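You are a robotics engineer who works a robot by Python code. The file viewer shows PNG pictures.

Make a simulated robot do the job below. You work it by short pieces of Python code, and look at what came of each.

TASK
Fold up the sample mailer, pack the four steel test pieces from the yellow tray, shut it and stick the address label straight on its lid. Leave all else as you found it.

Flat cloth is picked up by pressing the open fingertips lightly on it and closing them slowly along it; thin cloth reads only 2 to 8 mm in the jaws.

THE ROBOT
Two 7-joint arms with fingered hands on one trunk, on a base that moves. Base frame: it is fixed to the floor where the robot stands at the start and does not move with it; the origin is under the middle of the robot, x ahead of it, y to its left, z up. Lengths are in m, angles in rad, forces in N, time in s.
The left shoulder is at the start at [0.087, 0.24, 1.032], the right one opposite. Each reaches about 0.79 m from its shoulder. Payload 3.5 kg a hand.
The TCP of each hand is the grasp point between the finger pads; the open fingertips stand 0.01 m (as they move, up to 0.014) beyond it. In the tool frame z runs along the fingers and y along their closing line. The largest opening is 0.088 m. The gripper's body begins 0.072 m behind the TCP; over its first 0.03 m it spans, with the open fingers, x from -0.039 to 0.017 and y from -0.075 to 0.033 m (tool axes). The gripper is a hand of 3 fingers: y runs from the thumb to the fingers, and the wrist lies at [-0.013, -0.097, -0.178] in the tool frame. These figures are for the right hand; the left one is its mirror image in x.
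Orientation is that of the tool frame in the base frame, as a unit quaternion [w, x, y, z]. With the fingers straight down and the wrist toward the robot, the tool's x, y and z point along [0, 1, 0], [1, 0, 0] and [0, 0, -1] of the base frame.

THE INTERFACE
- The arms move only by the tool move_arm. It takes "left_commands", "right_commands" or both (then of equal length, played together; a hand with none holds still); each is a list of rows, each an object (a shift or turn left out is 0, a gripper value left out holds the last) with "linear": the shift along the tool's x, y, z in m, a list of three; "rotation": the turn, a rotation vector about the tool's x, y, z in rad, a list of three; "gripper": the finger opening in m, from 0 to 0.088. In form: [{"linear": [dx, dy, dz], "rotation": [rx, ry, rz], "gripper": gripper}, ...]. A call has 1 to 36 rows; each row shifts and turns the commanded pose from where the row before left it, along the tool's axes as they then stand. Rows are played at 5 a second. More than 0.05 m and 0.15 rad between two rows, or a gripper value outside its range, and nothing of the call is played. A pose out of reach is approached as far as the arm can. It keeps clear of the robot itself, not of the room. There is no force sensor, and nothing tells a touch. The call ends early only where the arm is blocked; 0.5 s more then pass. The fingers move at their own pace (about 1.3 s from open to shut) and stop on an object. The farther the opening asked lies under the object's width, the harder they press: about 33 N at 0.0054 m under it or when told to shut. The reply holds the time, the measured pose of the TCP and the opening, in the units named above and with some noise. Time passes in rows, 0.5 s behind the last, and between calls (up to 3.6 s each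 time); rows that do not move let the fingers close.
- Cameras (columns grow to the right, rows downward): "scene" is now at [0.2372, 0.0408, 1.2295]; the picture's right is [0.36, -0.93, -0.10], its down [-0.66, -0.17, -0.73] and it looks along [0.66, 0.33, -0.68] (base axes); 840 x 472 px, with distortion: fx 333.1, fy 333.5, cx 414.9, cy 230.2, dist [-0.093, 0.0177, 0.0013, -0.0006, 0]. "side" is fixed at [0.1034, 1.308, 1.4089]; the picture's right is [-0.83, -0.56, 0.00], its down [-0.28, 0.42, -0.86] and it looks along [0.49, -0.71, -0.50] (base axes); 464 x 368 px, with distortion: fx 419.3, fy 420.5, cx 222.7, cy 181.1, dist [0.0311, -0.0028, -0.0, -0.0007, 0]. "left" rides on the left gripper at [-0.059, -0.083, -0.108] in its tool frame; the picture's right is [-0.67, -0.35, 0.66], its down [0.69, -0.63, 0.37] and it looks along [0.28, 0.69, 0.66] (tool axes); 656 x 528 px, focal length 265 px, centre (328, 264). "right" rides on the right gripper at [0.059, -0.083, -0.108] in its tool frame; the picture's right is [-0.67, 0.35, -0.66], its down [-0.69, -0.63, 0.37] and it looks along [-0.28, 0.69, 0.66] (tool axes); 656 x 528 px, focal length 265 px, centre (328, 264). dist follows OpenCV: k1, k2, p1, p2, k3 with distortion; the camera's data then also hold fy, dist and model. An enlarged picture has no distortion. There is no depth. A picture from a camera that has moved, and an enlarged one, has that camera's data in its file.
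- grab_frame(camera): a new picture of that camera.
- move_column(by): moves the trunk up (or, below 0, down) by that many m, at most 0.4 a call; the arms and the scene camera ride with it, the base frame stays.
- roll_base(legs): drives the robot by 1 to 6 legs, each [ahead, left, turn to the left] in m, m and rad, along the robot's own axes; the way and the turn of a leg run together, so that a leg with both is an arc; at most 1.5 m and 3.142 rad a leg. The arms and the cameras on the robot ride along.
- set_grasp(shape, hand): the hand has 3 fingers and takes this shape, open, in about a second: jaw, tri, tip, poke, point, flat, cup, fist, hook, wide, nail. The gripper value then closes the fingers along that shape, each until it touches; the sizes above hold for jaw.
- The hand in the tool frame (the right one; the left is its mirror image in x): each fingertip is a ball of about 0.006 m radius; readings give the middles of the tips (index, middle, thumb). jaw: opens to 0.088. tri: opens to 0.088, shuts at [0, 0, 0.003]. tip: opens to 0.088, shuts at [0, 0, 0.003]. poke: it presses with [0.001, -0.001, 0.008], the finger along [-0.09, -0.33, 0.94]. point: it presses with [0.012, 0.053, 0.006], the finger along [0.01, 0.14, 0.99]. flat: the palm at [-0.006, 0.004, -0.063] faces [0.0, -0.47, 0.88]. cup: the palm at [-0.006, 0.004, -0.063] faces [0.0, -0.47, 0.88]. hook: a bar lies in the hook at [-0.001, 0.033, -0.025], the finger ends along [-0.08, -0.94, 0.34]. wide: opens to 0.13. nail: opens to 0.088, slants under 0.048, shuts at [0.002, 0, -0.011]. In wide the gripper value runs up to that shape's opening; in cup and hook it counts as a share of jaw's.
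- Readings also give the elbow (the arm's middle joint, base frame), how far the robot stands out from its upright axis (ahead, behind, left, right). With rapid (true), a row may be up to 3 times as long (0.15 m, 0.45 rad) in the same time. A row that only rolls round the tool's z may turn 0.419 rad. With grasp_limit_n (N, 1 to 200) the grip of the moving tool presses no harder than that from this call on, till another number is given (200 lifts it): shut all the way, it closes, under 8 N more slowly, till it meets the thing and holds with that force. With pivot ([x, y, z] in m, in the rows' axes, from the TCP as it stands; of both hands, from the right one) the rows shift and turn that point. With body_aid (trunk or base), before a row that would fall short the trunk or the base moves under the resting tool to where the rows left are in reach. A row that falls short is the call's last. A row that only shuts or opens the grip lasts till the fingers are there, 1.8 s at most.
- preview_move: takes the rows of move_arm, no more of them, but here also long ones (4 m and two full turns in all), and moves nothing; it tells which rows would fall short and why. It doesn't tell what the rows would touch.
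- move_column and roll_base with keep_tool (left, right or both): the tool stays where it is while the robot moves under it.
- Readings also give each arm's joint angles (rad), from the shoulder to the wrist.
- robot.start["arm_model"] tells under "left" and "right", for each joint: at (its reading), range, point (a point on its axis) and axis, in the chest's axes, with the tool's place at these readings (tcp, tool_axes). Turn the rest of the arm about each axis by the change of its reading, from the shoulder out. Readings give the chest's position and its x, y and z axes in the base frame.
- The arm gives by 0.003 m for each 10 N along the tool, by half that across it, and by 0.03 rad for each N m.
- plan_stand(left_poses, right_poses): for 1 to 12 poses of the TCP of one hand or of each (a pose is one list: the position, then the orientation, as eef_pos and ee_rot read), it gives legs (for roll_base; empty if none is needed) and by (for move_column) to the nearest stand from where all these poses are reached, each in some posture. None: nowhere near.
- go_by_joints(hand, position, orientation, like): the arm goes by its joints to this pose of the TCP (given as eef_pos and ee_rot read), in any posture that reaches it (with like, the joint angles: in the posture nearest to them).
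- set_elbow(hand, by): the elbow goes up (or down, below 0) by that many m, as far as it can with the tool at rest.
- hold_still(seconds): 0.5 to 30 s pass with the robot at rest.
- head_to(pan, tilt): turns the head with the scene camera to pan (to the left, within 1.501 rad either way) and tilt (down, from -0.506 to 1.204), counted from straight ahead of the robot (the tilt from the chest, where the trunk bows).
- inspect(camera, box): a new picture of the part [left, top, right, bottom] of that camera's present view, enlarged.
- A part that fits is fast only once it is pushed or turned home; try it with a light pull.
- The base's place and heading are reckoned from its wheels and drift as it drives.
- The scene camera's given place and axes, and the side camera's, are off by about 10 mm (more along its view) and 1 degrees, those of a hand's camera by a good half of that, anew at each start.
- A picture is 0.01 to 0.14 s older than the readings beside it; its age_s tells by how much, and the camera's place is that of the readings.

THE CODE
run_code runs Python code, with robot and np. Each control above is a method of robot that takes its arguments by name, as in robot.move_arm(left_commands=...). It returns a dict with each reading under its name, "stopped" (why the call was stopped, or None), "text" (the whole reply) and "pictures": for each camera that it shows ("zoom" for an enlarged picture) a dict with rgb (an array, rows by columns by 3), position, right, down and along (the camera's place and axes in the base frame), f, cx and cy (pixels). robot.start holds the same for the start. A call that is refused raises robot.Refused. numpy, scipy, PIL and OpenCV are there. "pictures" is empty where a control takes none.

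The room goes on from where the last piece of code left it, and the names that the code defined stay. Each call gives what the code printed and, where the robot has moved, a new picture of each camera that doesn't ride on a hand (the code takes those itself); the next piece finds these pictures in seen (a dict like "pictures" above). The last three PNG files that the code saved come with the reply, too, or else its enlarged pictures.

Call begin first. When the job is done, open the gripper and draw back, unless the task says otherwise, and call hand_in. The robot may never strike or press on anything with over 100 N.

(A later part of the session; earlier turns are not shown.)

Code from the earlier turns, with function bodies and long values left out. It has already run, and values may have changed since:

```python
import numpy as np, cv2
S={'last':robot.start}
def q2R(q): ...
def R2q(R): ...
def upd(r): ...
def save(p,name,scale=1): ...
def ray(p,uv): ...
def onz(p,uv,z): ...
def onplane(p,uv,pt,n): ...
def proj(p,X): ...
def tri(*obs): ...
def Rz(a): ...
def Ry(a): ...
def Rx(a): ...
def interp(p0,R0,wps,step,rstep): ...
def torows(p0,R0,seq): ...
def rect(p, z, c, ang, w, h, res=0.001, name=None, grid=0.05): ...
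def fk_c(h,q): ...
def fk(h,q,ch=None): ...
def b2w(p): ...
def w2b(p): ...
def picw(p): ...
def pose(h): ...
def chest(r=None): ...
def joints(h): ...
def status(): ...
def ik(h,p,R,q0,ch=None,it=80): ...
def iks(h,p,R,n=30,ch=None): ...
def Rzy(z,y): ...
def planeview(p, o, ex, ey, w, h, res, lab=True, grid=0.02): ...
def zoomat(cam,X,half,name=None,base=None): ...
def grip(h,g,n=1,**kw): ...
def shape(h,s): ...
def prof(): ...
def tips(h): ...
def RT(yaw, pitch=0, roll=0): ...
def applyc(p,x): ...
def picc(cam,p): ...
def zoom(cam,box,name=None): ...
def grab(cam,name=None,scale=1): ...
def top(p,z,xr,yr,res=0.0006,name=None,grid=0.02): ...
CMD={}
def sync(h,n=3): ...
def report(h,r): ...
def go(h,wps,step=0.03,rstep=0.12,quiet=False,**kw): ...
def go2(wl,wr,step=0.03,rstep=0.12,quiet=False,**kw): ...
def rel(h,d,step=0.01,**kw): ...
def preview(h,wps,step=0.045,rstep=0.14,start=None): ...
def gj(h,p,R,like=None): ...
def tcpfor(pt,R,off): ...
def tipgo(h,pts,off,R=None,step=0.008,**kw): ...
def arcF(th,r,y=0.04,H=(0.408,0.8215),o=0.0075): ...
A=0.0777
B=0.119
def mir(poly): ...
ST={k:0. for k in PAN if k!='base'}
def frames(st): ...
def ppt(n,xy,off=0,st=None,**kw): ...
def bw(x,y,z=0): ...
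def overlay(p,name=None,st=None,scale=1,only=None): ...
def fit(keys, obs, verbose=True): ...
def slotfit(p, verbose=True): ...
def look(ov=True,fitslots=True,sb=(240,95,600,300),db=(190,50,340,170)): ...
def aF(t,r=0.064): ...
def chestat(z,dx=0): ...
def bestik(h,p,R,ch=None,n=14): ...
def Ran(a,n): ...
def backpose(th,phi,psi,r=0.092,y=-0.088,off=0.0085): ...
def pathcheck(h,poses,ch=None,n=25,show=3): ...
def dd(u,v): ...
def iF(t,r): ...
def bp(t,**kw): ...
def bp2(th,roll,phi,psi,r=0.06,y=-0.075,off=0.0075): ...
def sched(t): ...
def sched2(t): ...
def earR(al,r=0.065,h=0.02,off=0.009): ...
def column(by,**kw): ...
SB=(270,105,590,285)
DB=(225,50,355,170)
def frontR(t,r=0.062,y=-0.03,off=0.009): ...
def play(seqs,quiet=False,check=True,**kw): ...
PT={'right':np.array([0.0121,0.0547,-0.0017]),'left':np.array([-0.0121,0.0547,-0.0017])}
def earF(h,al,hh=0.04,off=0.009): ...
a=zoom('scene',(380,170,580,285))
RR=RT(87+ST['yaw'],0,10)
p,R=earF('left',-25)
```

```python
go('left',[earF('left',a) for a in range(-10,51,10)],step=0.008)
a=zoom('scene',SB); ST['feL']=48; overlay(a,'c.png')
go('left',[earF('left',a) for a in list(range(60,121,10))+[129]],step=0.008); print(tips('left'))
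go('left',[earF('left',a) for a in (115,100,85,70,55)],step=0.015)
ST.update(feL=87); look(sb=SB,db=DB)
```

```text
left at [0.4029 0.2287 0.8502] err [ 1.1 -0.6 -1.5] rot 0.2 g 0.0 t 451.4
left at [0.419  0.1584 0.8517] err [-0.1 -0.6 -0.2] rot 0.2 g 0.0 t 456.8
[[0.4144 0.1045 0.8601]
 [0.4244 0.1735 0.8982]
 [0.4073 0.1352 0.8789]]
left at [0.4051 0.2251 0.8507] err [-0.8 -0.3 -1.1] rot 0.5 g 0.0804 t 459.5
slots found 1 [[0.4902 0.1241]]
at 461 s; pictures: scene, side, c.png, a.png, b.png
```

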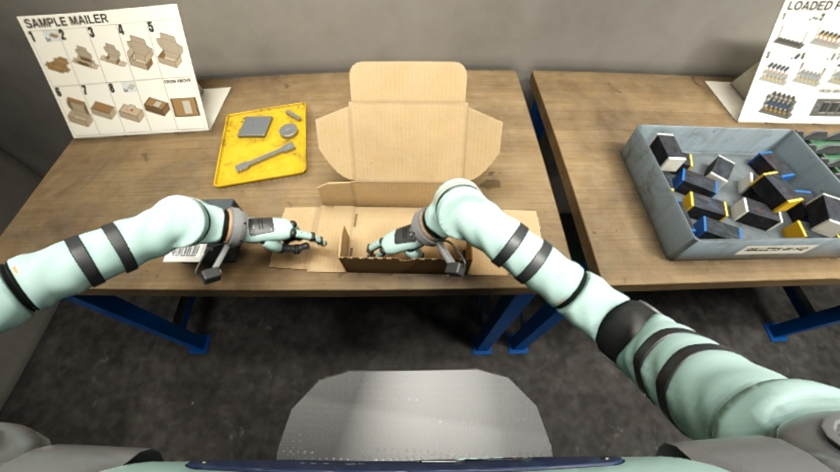

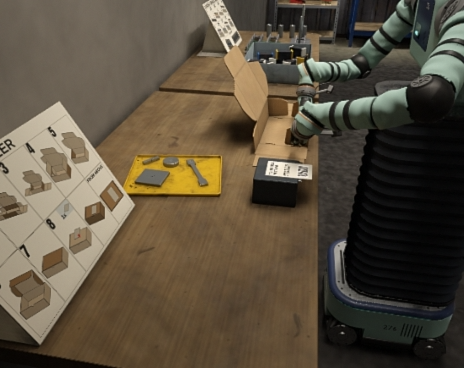

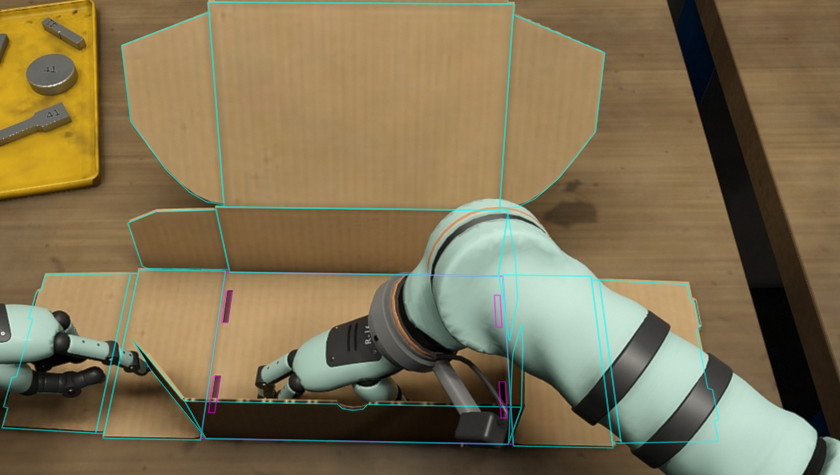

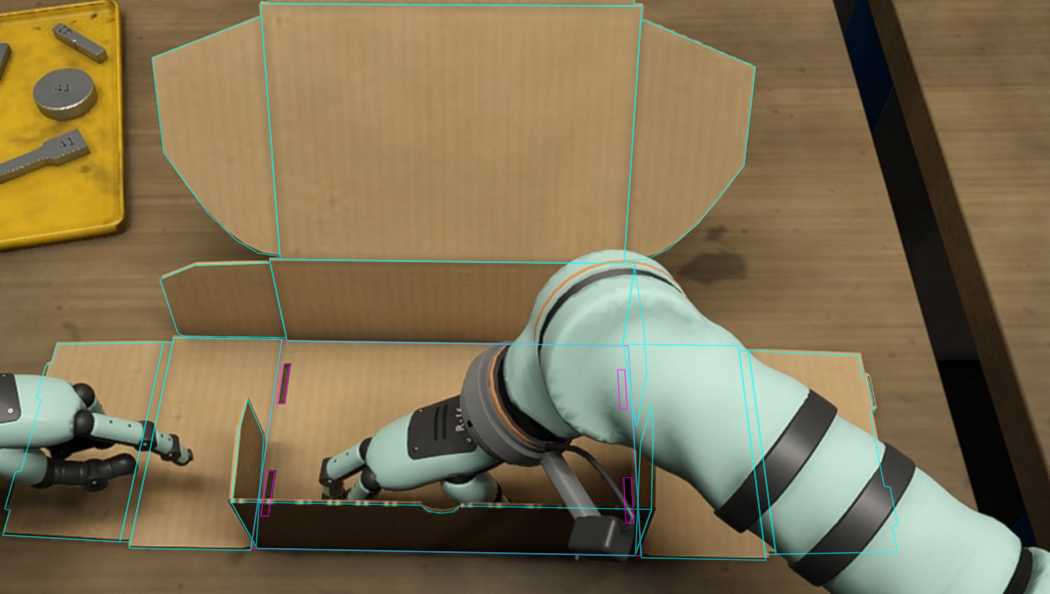

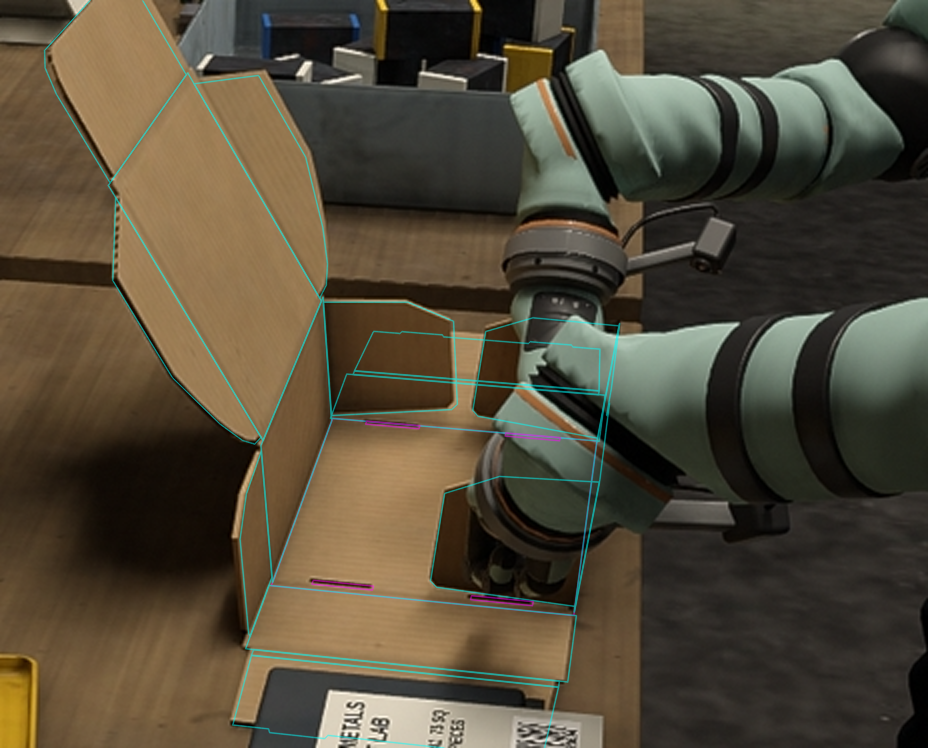

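```python
RR=RT(93+ST['yaw'],0,3)
go('right',[(CMD['right'][0]+[0.004,0,0.016],None),(bw(0.0,0.012,0.843),RR),(bw(0.059,0.012,0.843),RR)],step=0.015)
go('right',[(bw(0.059,0.012,0.825),RR)],step=0.005); print(tips('right'))
def earBL(al,hh=0.036,off=0.009):
    R=RT(-np.interp(al,[20,90],[73,90])+ST['yaw'],10); r=np.interp(al,[40,120],[0.061,0.055])
    return tcpfor(ppt('beL',(A+hh,0.1152+r),-off,beL=al,back=85),R,PT['left']),R
p,R=earBL(-18)
go('left',[(CMD['left'][0]+[0.02,0.05,0.02],R),(p+[0,0.05,0.02],R),(p,R)],step=0.02); print(tips('left'))
go('left',[earBL(a) for a in range(-10,51,10)],step=0.008)
ST.update(beL=48,back=85); look(sb=SB,db=DB)
```

```text
right at [0.5057 0.0214 0.8427] err [ 2.4 -1.9 -0.3] rot 0.3 g 0.0854 t 466.0
right at [0.504  0.0215 0.8316] err [ 0.7 -1.8  6.6] rot 1.1 g 0.0847 t 467.1
[[ 0.4976  0.0707  0.8296]
 [ 0.5132  0.0708  0.828 ]
 [ 0.5026 -0.0285  0.8289]]
left at [0.5542 0.2355 0.8432] err [-2.5  0.9 -0.6] rot 0.2 g 0.0804 t 470.8
[[0.556  0.1838 0.8527]
 [0.5577 0.2513 0.8897]
 [0.5454 0.2111 0.8704]]
left at [0.4944 0.2269 0.8483] err [-1.3 -0.5 -1.4] rot 0.6 g 0.0804 t 474.1
slots 2 [0.4445 0.0133] -2.22
at 474 s; pictures: scene, side, a.png, b.png
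```

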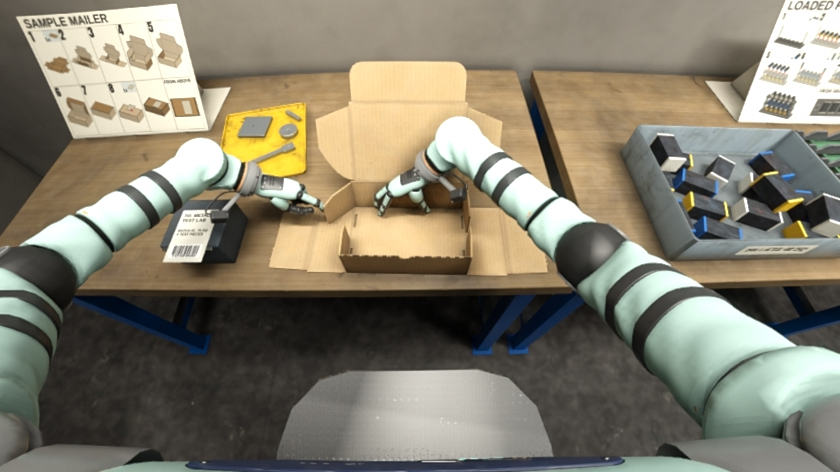

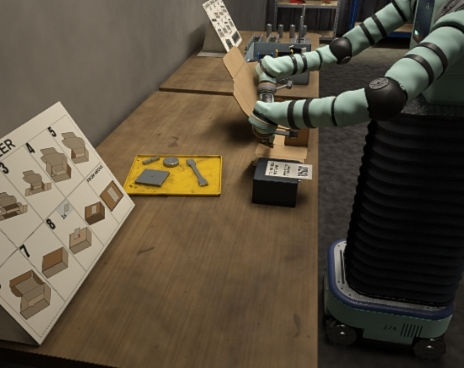

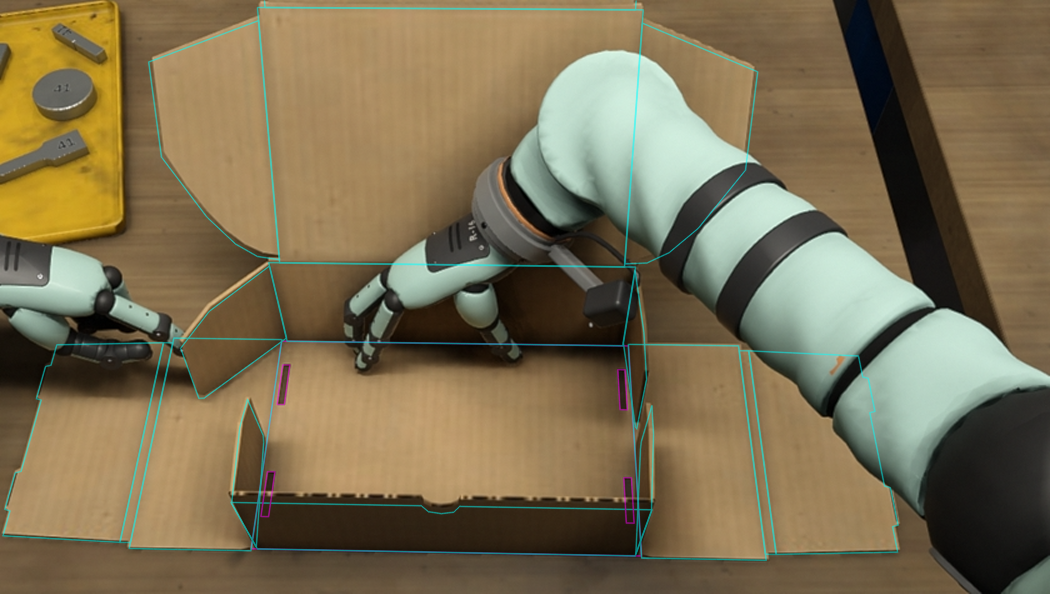

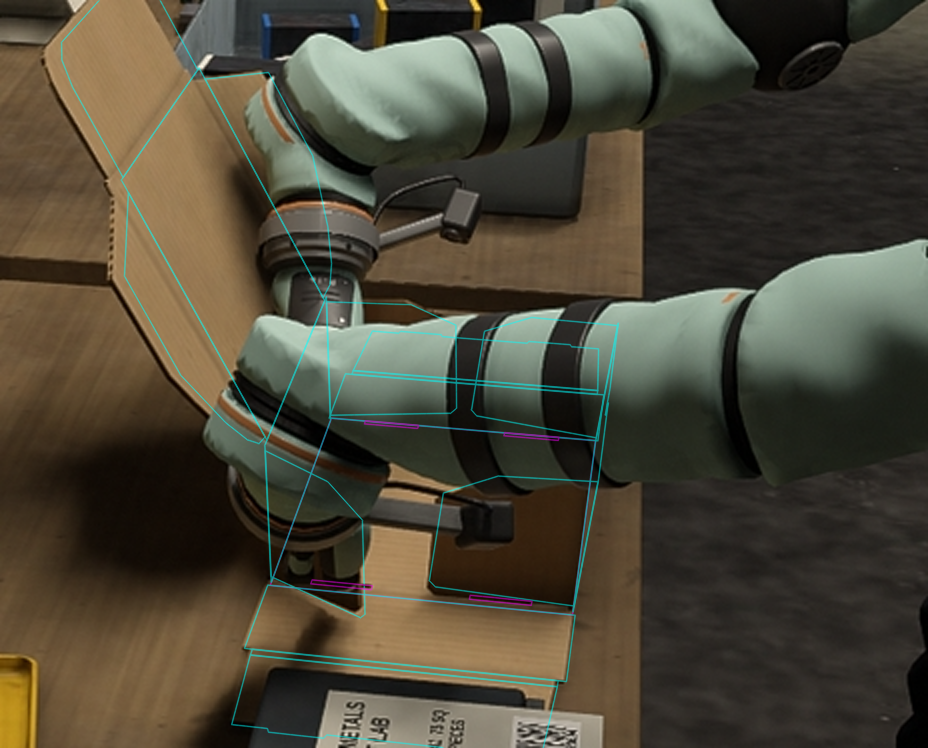

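```python
go('left',[earBL(a) for a in list(range(60,121,10))+[129]],step=0.008); print(tips('left'))
go('left',[earBL(a) for a in (115,100,85,70,55)],step=0.015)
go('left',[((0.46,0.25,0.95),RT(-80,0))],step=0.02)
ST.update(beL=87,front=91,back=83); look(sb=SB,db=DB)
```

```text
left at [0.4941 0.1525 0.8496] err [-0.6 -0.1 -0.8] rot 0.4 g 0.0 t 477.8
[[0.4802 0.1012 0.8586]
 [0.5018 0.1666 0.8961]
 [0.4784 0.1317 0.8767]]
left at [0.4923 0.2248 0.8513] err [-1.6  1.6  1.3] rot 0.6 g 0.0805 t 479.7
left at [0.4578 0.2495 0.9506] err [-2.2 -0.5  0.6] rot 0.5 g 0.0805 t 482.1
slots 2 [0.4444 0.0134] -2.27
at 484 s; pictures: scene, side, a.png, b.png
```

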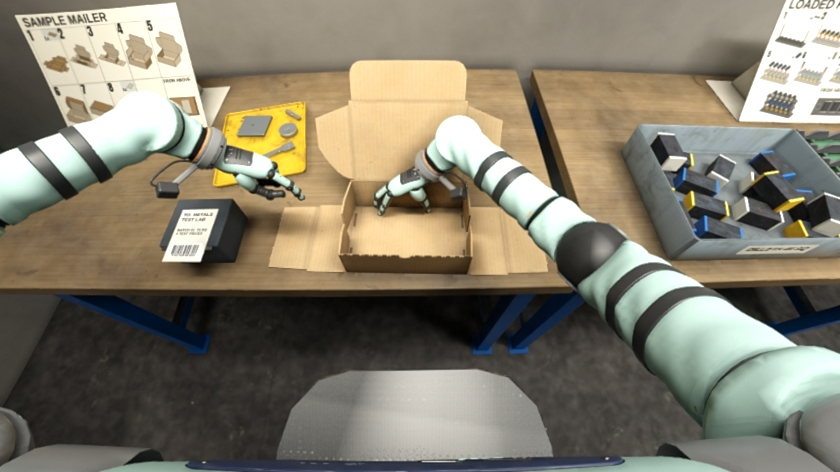

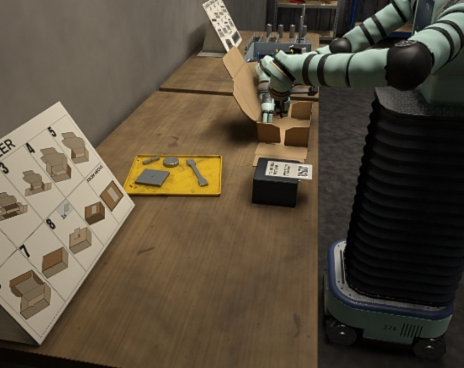

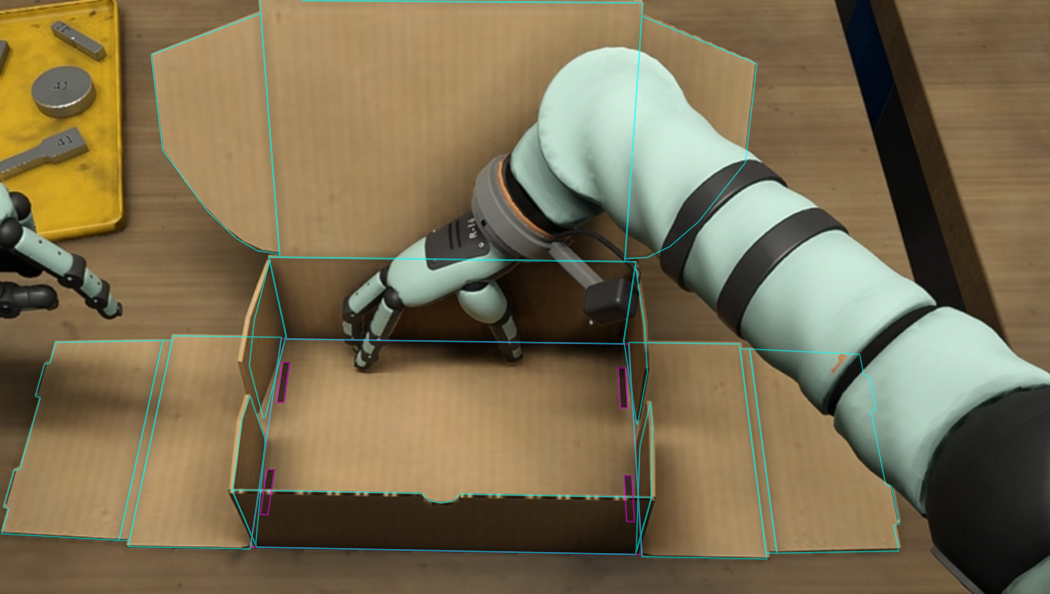

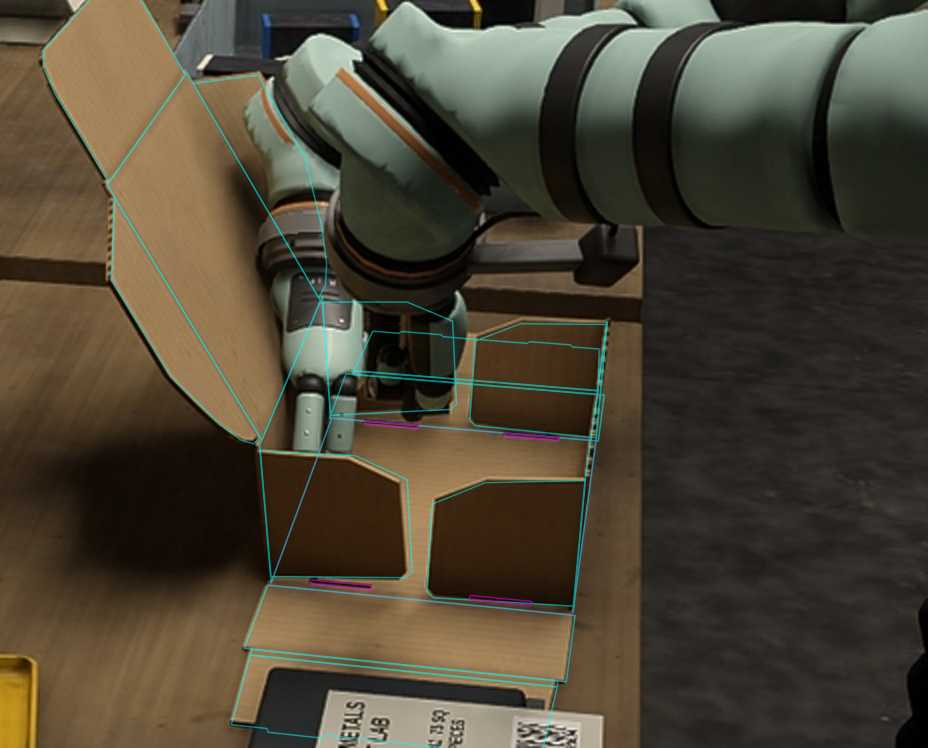

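```python
ST.update(beL=83)
go('right',[(CMD['right'][0]+[-0.004,0,0.016],None),(bw(0.0,0.0,0.87),RT(88,0,0)),(bw(0.0,-0.02,0.96),None),((0.44,-0.25,0.96),RT(88,0,0))],step=0.025)
shape('left','jaw'); shape('right','nail'); grip('right',0.04); grip('left',0.072)
RL=RT(-88+ST['yaw'],0,0)
go('left',[(bw(-0.012,0.05,0.96),RL),(bw(-0.012,0.05,0.843),RL)],step=0.025)
go('left',[(bw(-0.012,0.05,0.826),RL)],step=0.005); print(tips('left'))
print(S['last']['right_fingertips'])
TR=np.array(S['last']['right_fingertips'][2])
RR=RT(90+ST['yaw'],7)
P=bw(0.0,-0.274-0.016,0.845)
go('right',[(tcpfor(P+[0,0,0.03],RR,TR),RR),(tcpfor(P,RR,TR),RR)],step=0.02); print(tips('right'),P)
look(sb=(380,150,640,297),db=DB)
```

```text
right at [ 0.4421 -0.2505  0.9615] err [ 2.1 -0.5  1.5] rot 0.3 g 0.0811 t 490.6
left at [0.4331 0.0611 0.8439] err [-1.3 -2.8  0.9] rot 0.1 g 0.0708 t 499.3
left at [0.4328 0.0609 0.8308] err [-1.6 -3.   4.8] rot 0.6 g 0.0703 t 500.6
[[0.4276 0.0197 0.828 ]
 [0.4419 0.0202 0.8292]
 [0.4327 0.104  0.8291]]
[[0.0012, 0.0251, -0.0113], [-0.0076, -0.0034, -0.0393], [0.0006, -0.0271, -0.0107]]
right at [ 0.4358 -0.2486  0.8371] err [ 1.2 -0.4 -0.6] rot 0.4 g 0.0407 t 503.2
[[ 0.4354 -0.225   0.8514]
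 [ 0.4429 -0.257   0.8757]
 [ 0.4342 -0.2768  0.8444]] [ 0.4329 -0.2763  0.845 ]
slots found 1 [[ 0.4812 -0.1007]]
at 503 s; pictures: scene, side, a.png, b.png
```

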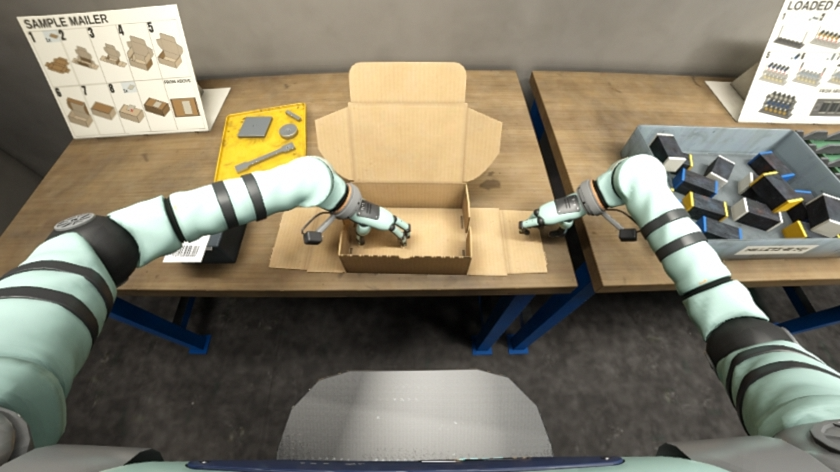

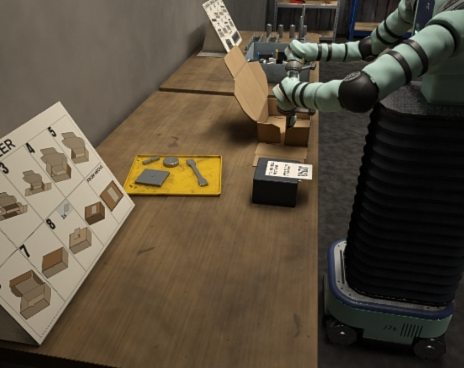

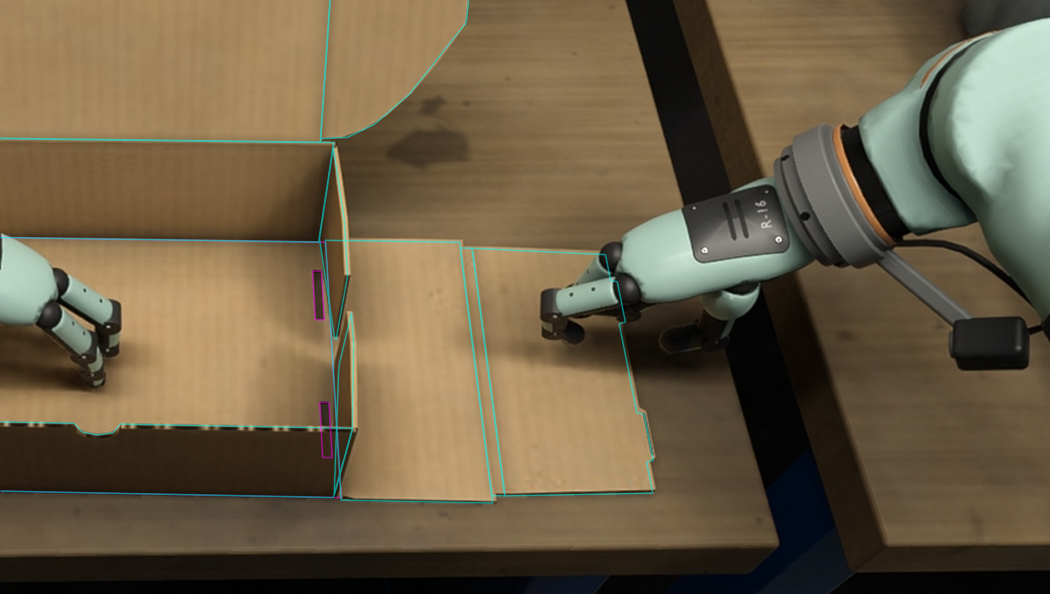

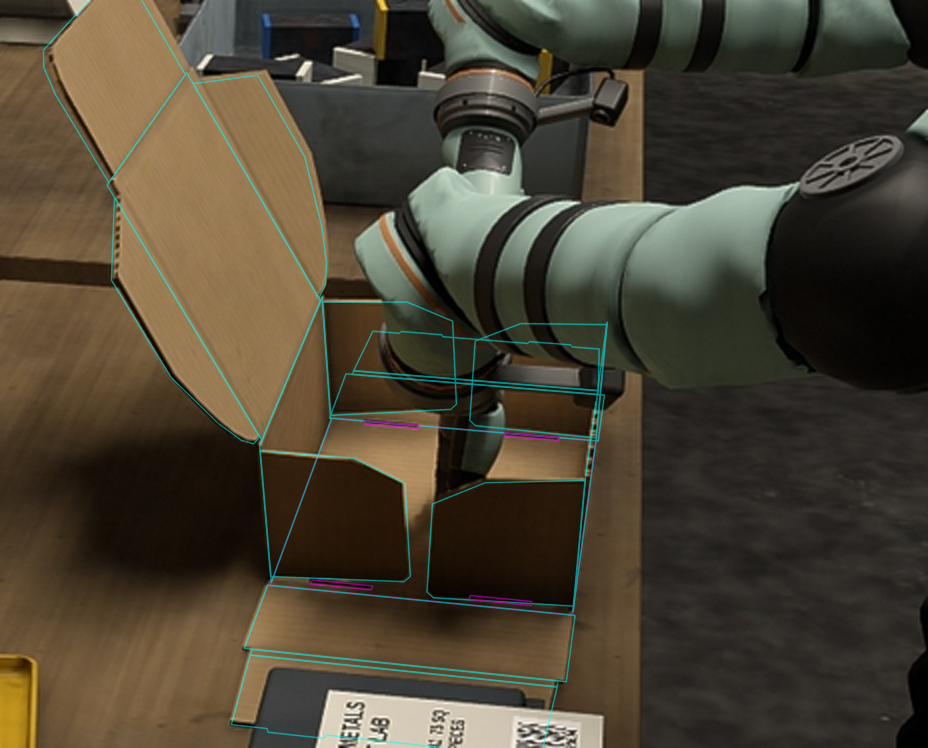

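```python
for z in (0.832,0.828,0.825,0.8235):
    tipgo('right',[bw(0.0,-0.29,z)],TR,step=0.004); print(tips('right')[[0,2]].ravel())
ims=[zoomat('right',tips('right')[2],70)['rgb']]
for y in (-0.281,-0.276):
    tipgo('right',[bw(0.0,y,0.8235)],TR,step=0.002); print(tips('right')[[0,2]].ravel(),S['last']['right_fingertips'][2])
    ims.append(zoomat('right',tips('right')[2],70)['rgb'])
ims.append(cv2.resize(zoomat('scene',tips('right')[2],40)['rgb'],(656,371)))
save(np.vstack([np.hstack(ims[:2]),np.hstack([ims[2],np.pad(ims[3],((0,ims[2].shape[0]-371),(0,0),(0,0)))])]),'a.png')
```

```text
right at [ 0.4364 -0.25    0.8261] err [ 1.8 -1.8  1.4] rot 0.4 g 0.0407 t 504.5
[ 0.436  -0.2264  0.8404  0.4348 -0.2781  0.8334]
right at [ 0.4357 -0.25    0.823 ] err [ 1.  -1.8  2.3] rot 0.4 g 0.0407 t 505.1
[ 0.4352 -0.2264  0.8373  0.434  -0.2781  0.8303]
right at [ 0.4365 -0.2495  0.8194] err [ 1.9 -1.3  1.7] rot 0.4 g 0.0407 t 505.7
[ 0.4361 -0.2259  0.8337  0.4349 -0.2776  0.8267]
right at [ 0.4362 -0.2498  0.8175] err [ 1.5 -1.6  1.3] rot 0.4 g 0.0416 t 506.3
[ 0.4357 -0.2262  0.8318  0.4347 -0.2766  0.8257]
right at [ 0.4363 -0.2412  0.8176] err [ 1.3 -2.   1.4] rot 0.4 g 0.0406 t 507.7
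[ 0.4359 -0.2176  0.8318  0.4338 -0.269   0.8248] [0.0014, -0.0268, -0.0105]
right at [ 0.4371 -0.2376  0.8175] err [ 1.9 -3.4  1.3] rot 0.4 g 0.0405 t 508.8
[ 0.4367 -0.214   0.8317  0.4355 -0.2654  0.8266] [0.0005, -0.0265, -0.0123]
at 509 s; pictures: scene, side, a.png
```

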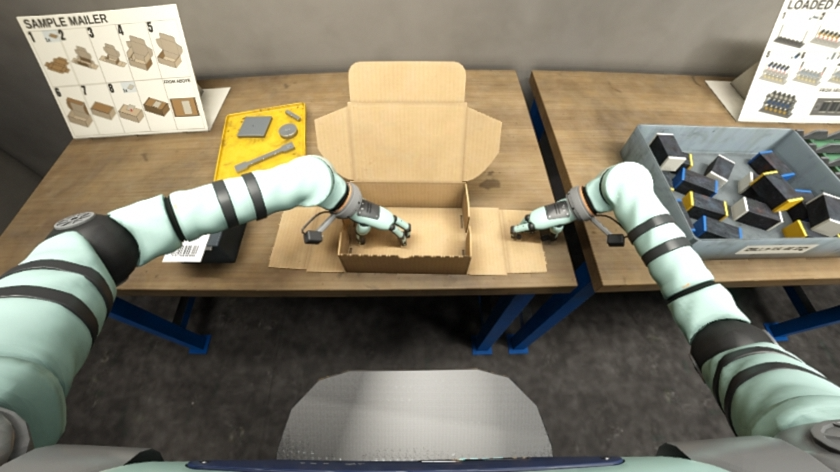

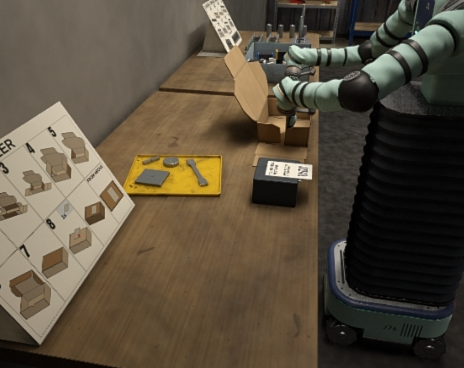

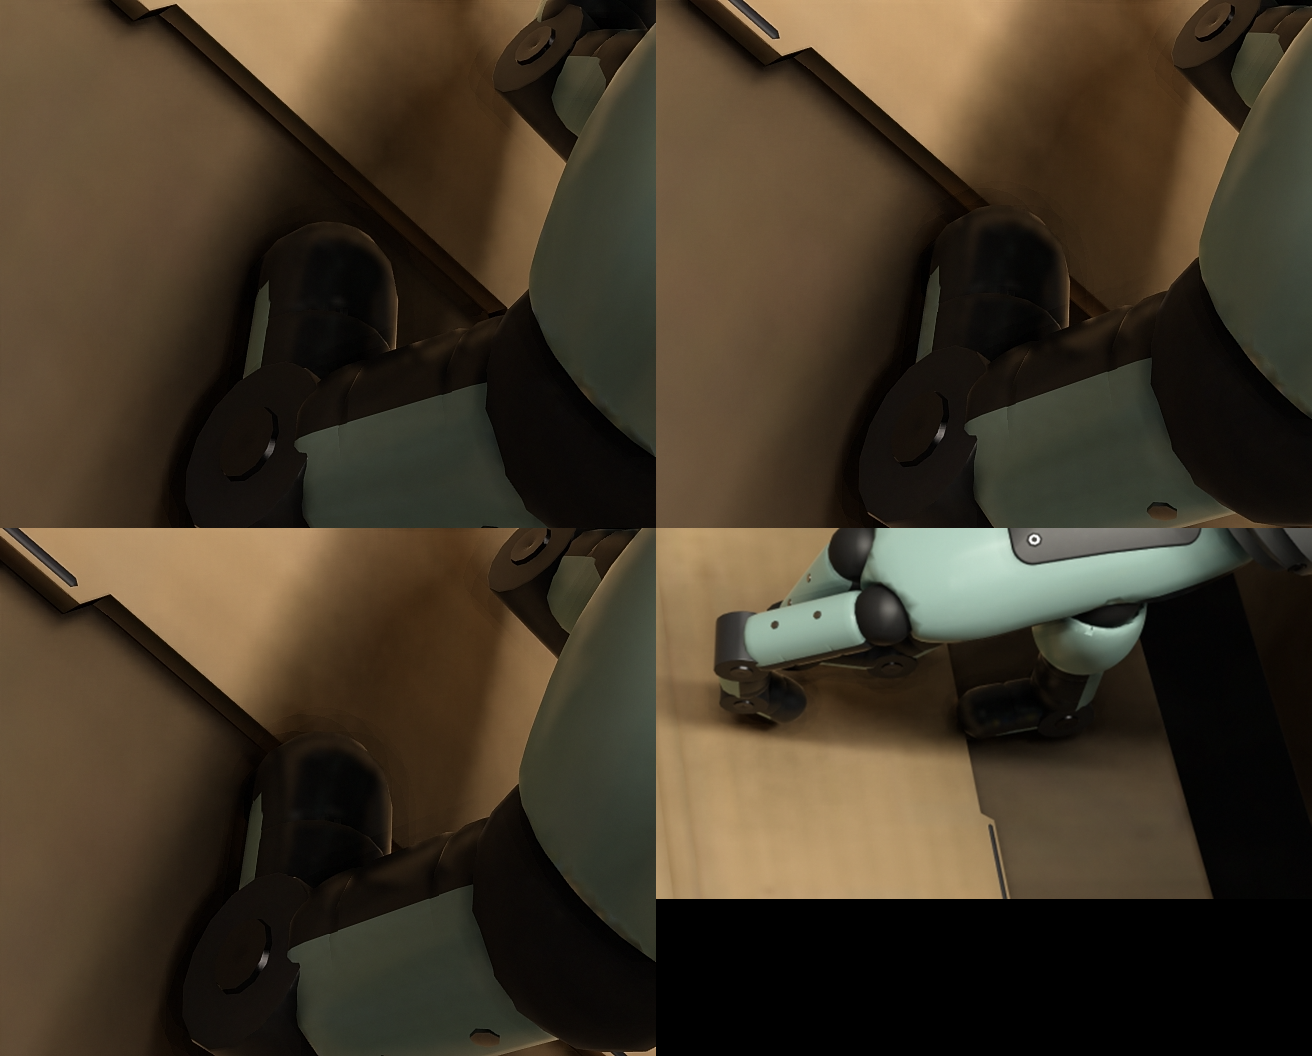

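```python
tipgo('right',[bw(0.0,-0.2755,0.827),bw(0.0,-0.275,0.831),bw(0.0,-0.274,0.837)],TR,step=0.002); print(tips('right')[[0,2]].ravel(),S['last']['right_fingertips'][2])
a=zoomat('right',tips('right')[2],110,'a.png'); b=zoomat('scene',tips('right')[2],70); overlay(b,'b.png')
```

```text
right at [ 0.4363 -0.2354  0.8302] err [ 1.  -3.2  0.5] rot 0.3 g 0.0413 t 510.9
[ 0.4359 -0.2119  0.8445  0.4322 -0.2635  0.8392] [0.0031, -0.0269, -0.0124]
at 511 s; pictures: scene, side, a.png, b.png
```

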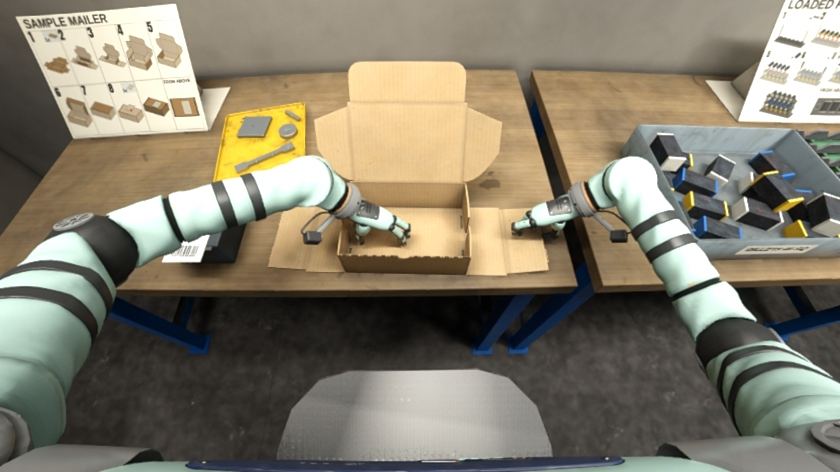

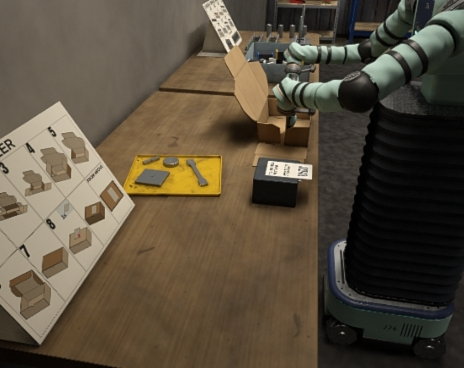

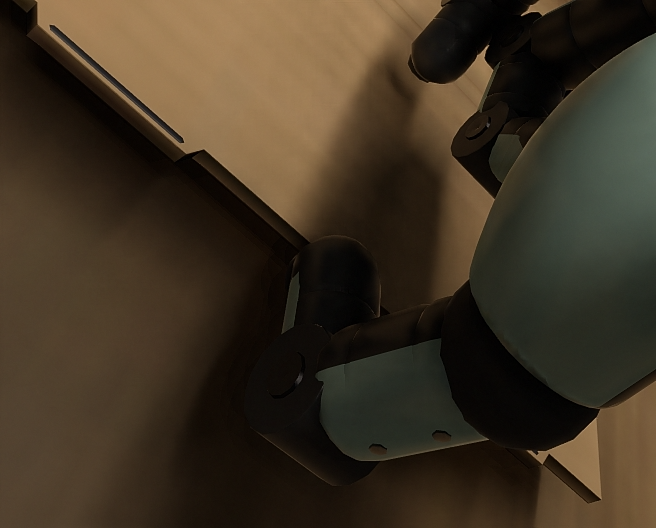

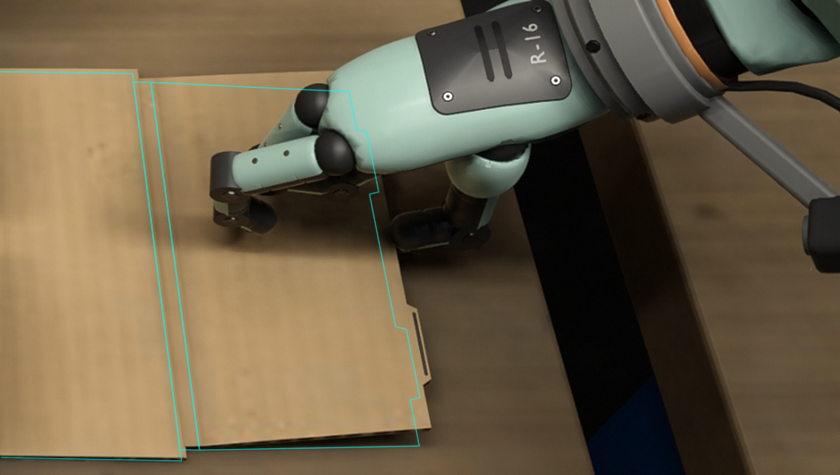

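```python
def uh(s,u,h,x=0.0): return bw(x,s*(B+u),0.823+h)
pts=[uh(-1,0.0785+0.0765*np.cos(np.radians(t))+0.0005,0.002+0.0765*np.sin(np.radians(t))) for t in range(12,51,4)]
tipgo('right',pts,TR,step=0.006); print(tips('right')[[0,2]].ravel(),S['last']['right_fingertips'][2])
ST.update(srR=25,siR=25)
a=zoomat('right',tips('right')[2],200,'a.png'); b=zoom('scene',(420,160,620,273)); overlay(b,'b.png')
```

```text
right at [ 0.4385 -0.2112  0.8767] err [ 2.3 -3.8  2.2] rot 0.4 g 0.0418 t 513.4
[ 0.4381 -0.1876  0.891   0.4343 -0.2398  0.8852] [0.0032, -0.0275, -0.0119]
at 513 s; pictures: scene, side, a.png, b.png
```

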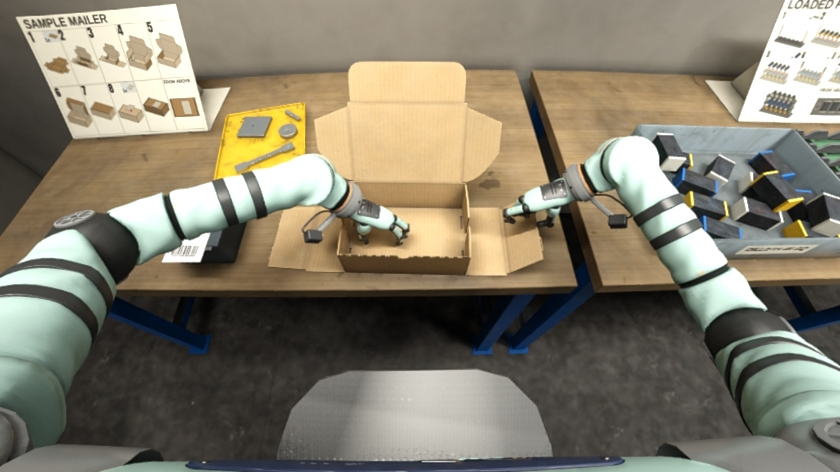

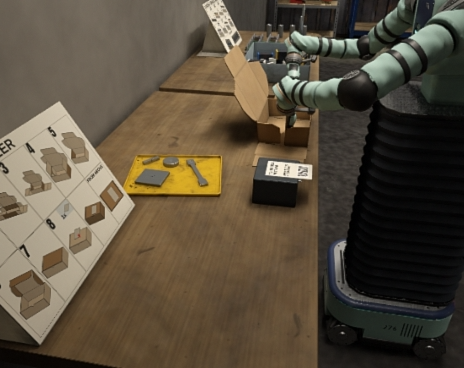

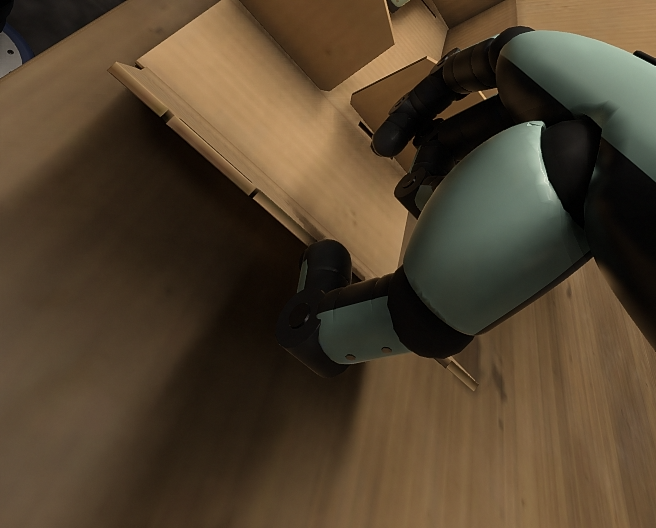

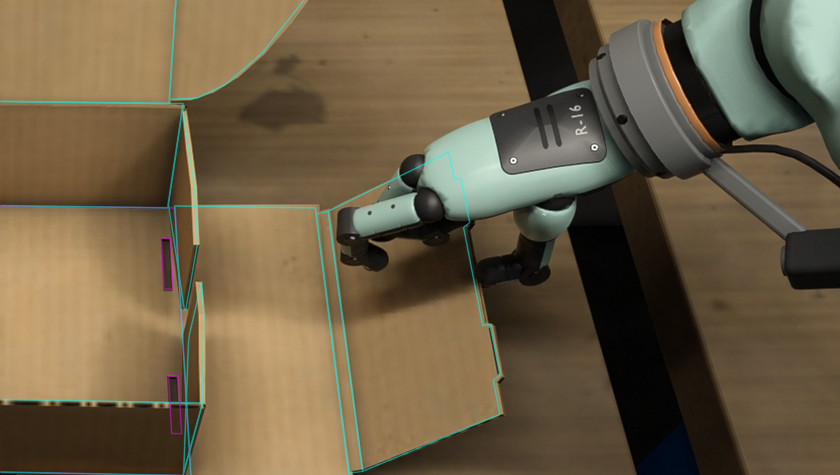

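```python
pts=[uh(-1,0.0775+0.076*np.cos(np.radians(t)),0.002+0.076*np.sin(np.radians(t))) for t in range(54,83,4)]
tipgo('right',pts,TR,step=0.006); print(tips('right')[[0,2]].ravel())
ST.update(srR=40,siR=40); b=zoom('scene',(420,160,620,273)); overlay(b,'c.png')
tipgo('right',[uh(-1,0.12,0.085),uh(-1,0.17,0.07),uh(-1,0.18,0.03)],TR,step=0.012)
ST.update(srR=15,siR=15); look(sb=(400,150,640,286))
```

```text
right at [ 0.4402 -0.168   0.8928] err [ 2.2 -2.7 -0.1] rot 0.3 g 0.0418 t 515.5
[ 0.4398 -0.1445  0.9071  0.4358 -0.1966  0.9012]
right at [ 0.4362 -0.2587  0.8458] err [ 1.9 -1.5  0.1] rot 0.4 g 0.0403 t 518.7
slots found 1 [[ 0.4803 -0.1   ]]
at 519 s; pictures: scene, side, c.png, a.png, b.png
```

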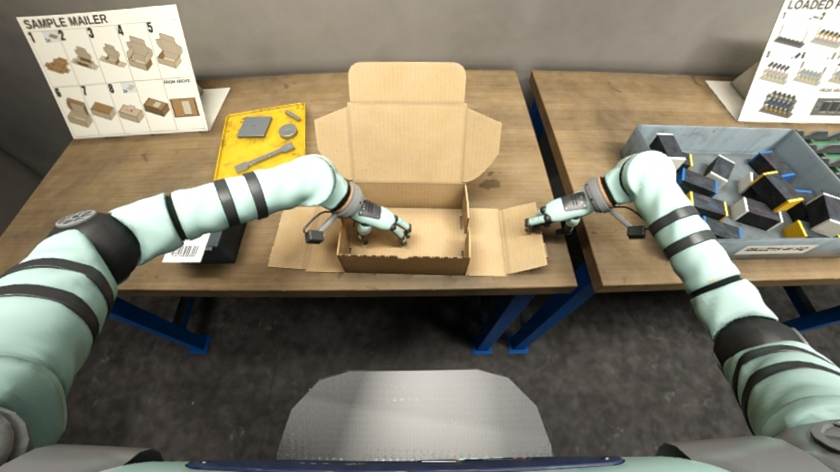

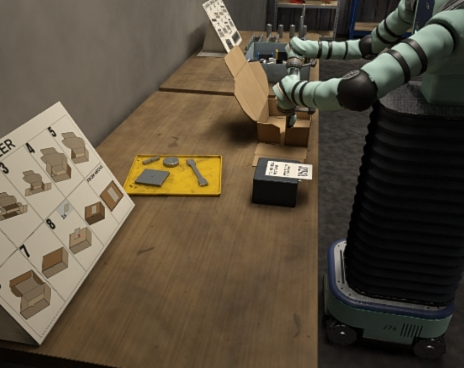

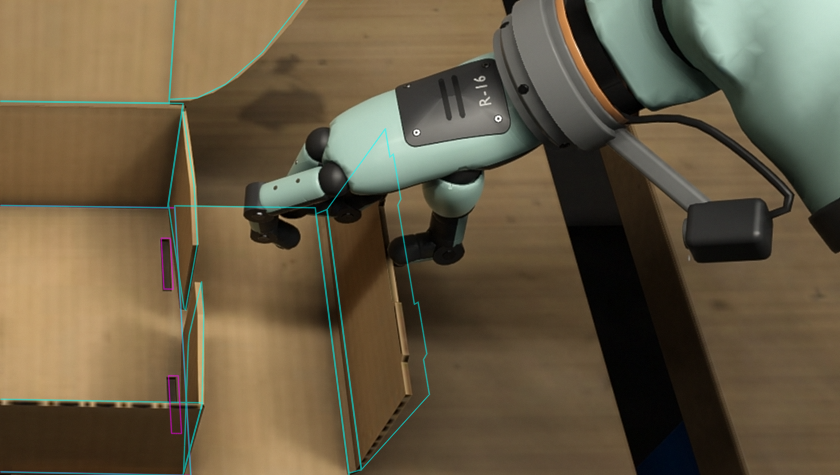

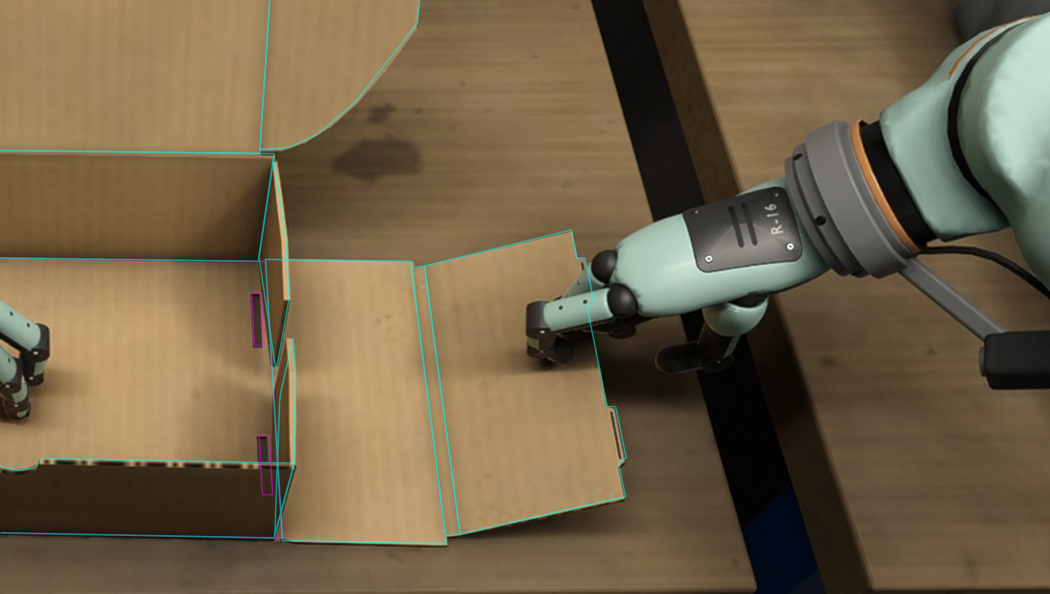

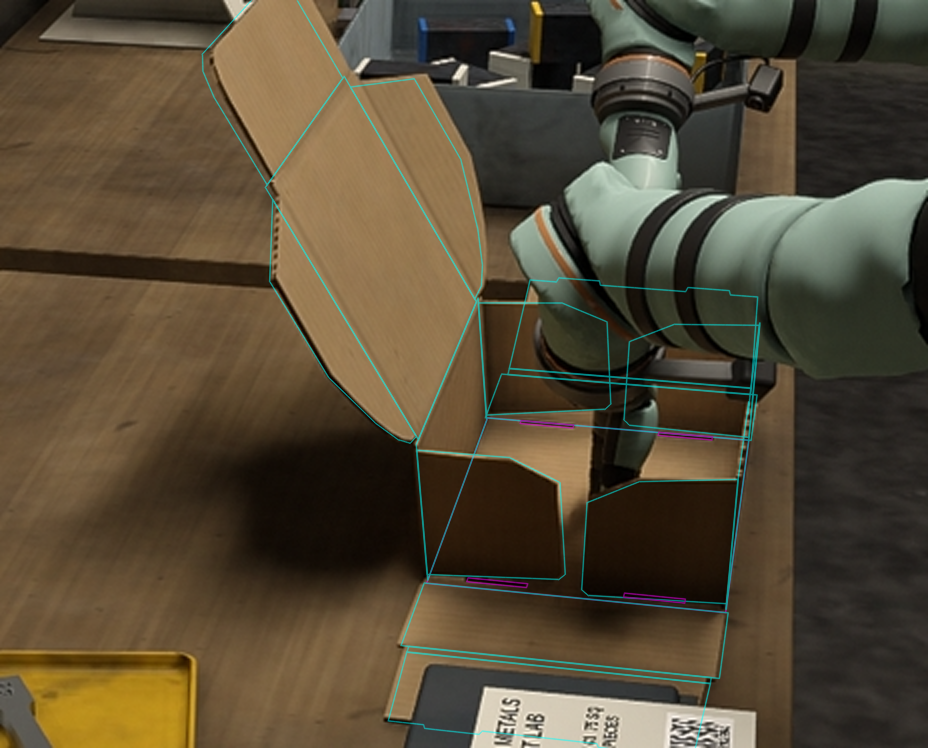

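```python
RR=RT(90+ST['yaw'],14)
def pol(s,rad,ang): return uh(s,rad*np.cos(np.radians(ang)),rad*np.sin(np.radians(ang)))
go('right',[(tcpfor(uh(-1,0.172,0.026),RR,TR),RR)],step=0.01)
tipgo('right',[uh(-1,0.15,0.021),uh(-1,0.138,0.025),uh(-1,0.124,0.036),pol(-1,0.122,23),pol(-1,0.119,30),pol(-1,0.118,38),pol(-1,0.118,46),pol(-1,0.118,54)],TR,step=0.007); print(tips('right')[2])
ST.update(soR=32,srR=30,siR=30); b=zoom('scene',(400,150,640,286)); overlay(b,'a.png'); grab('right','b.png');grab('left','c.png');
```

```text
right at [ 0.437  -0.2498  0.8463] err [ 2.4 -1.3  1.1] rot 0.3 g 0.0404 t 519.6
right at [ 0.4394 -0.147   0.9153] err [ 0.7 -1.   0.7] rot 0.3 g 0.0408 t 524.8
[ 0.4367 -0.1751  0.9202]
at 525 s; pictures: scene, side, a.png, b.png, c.png
```

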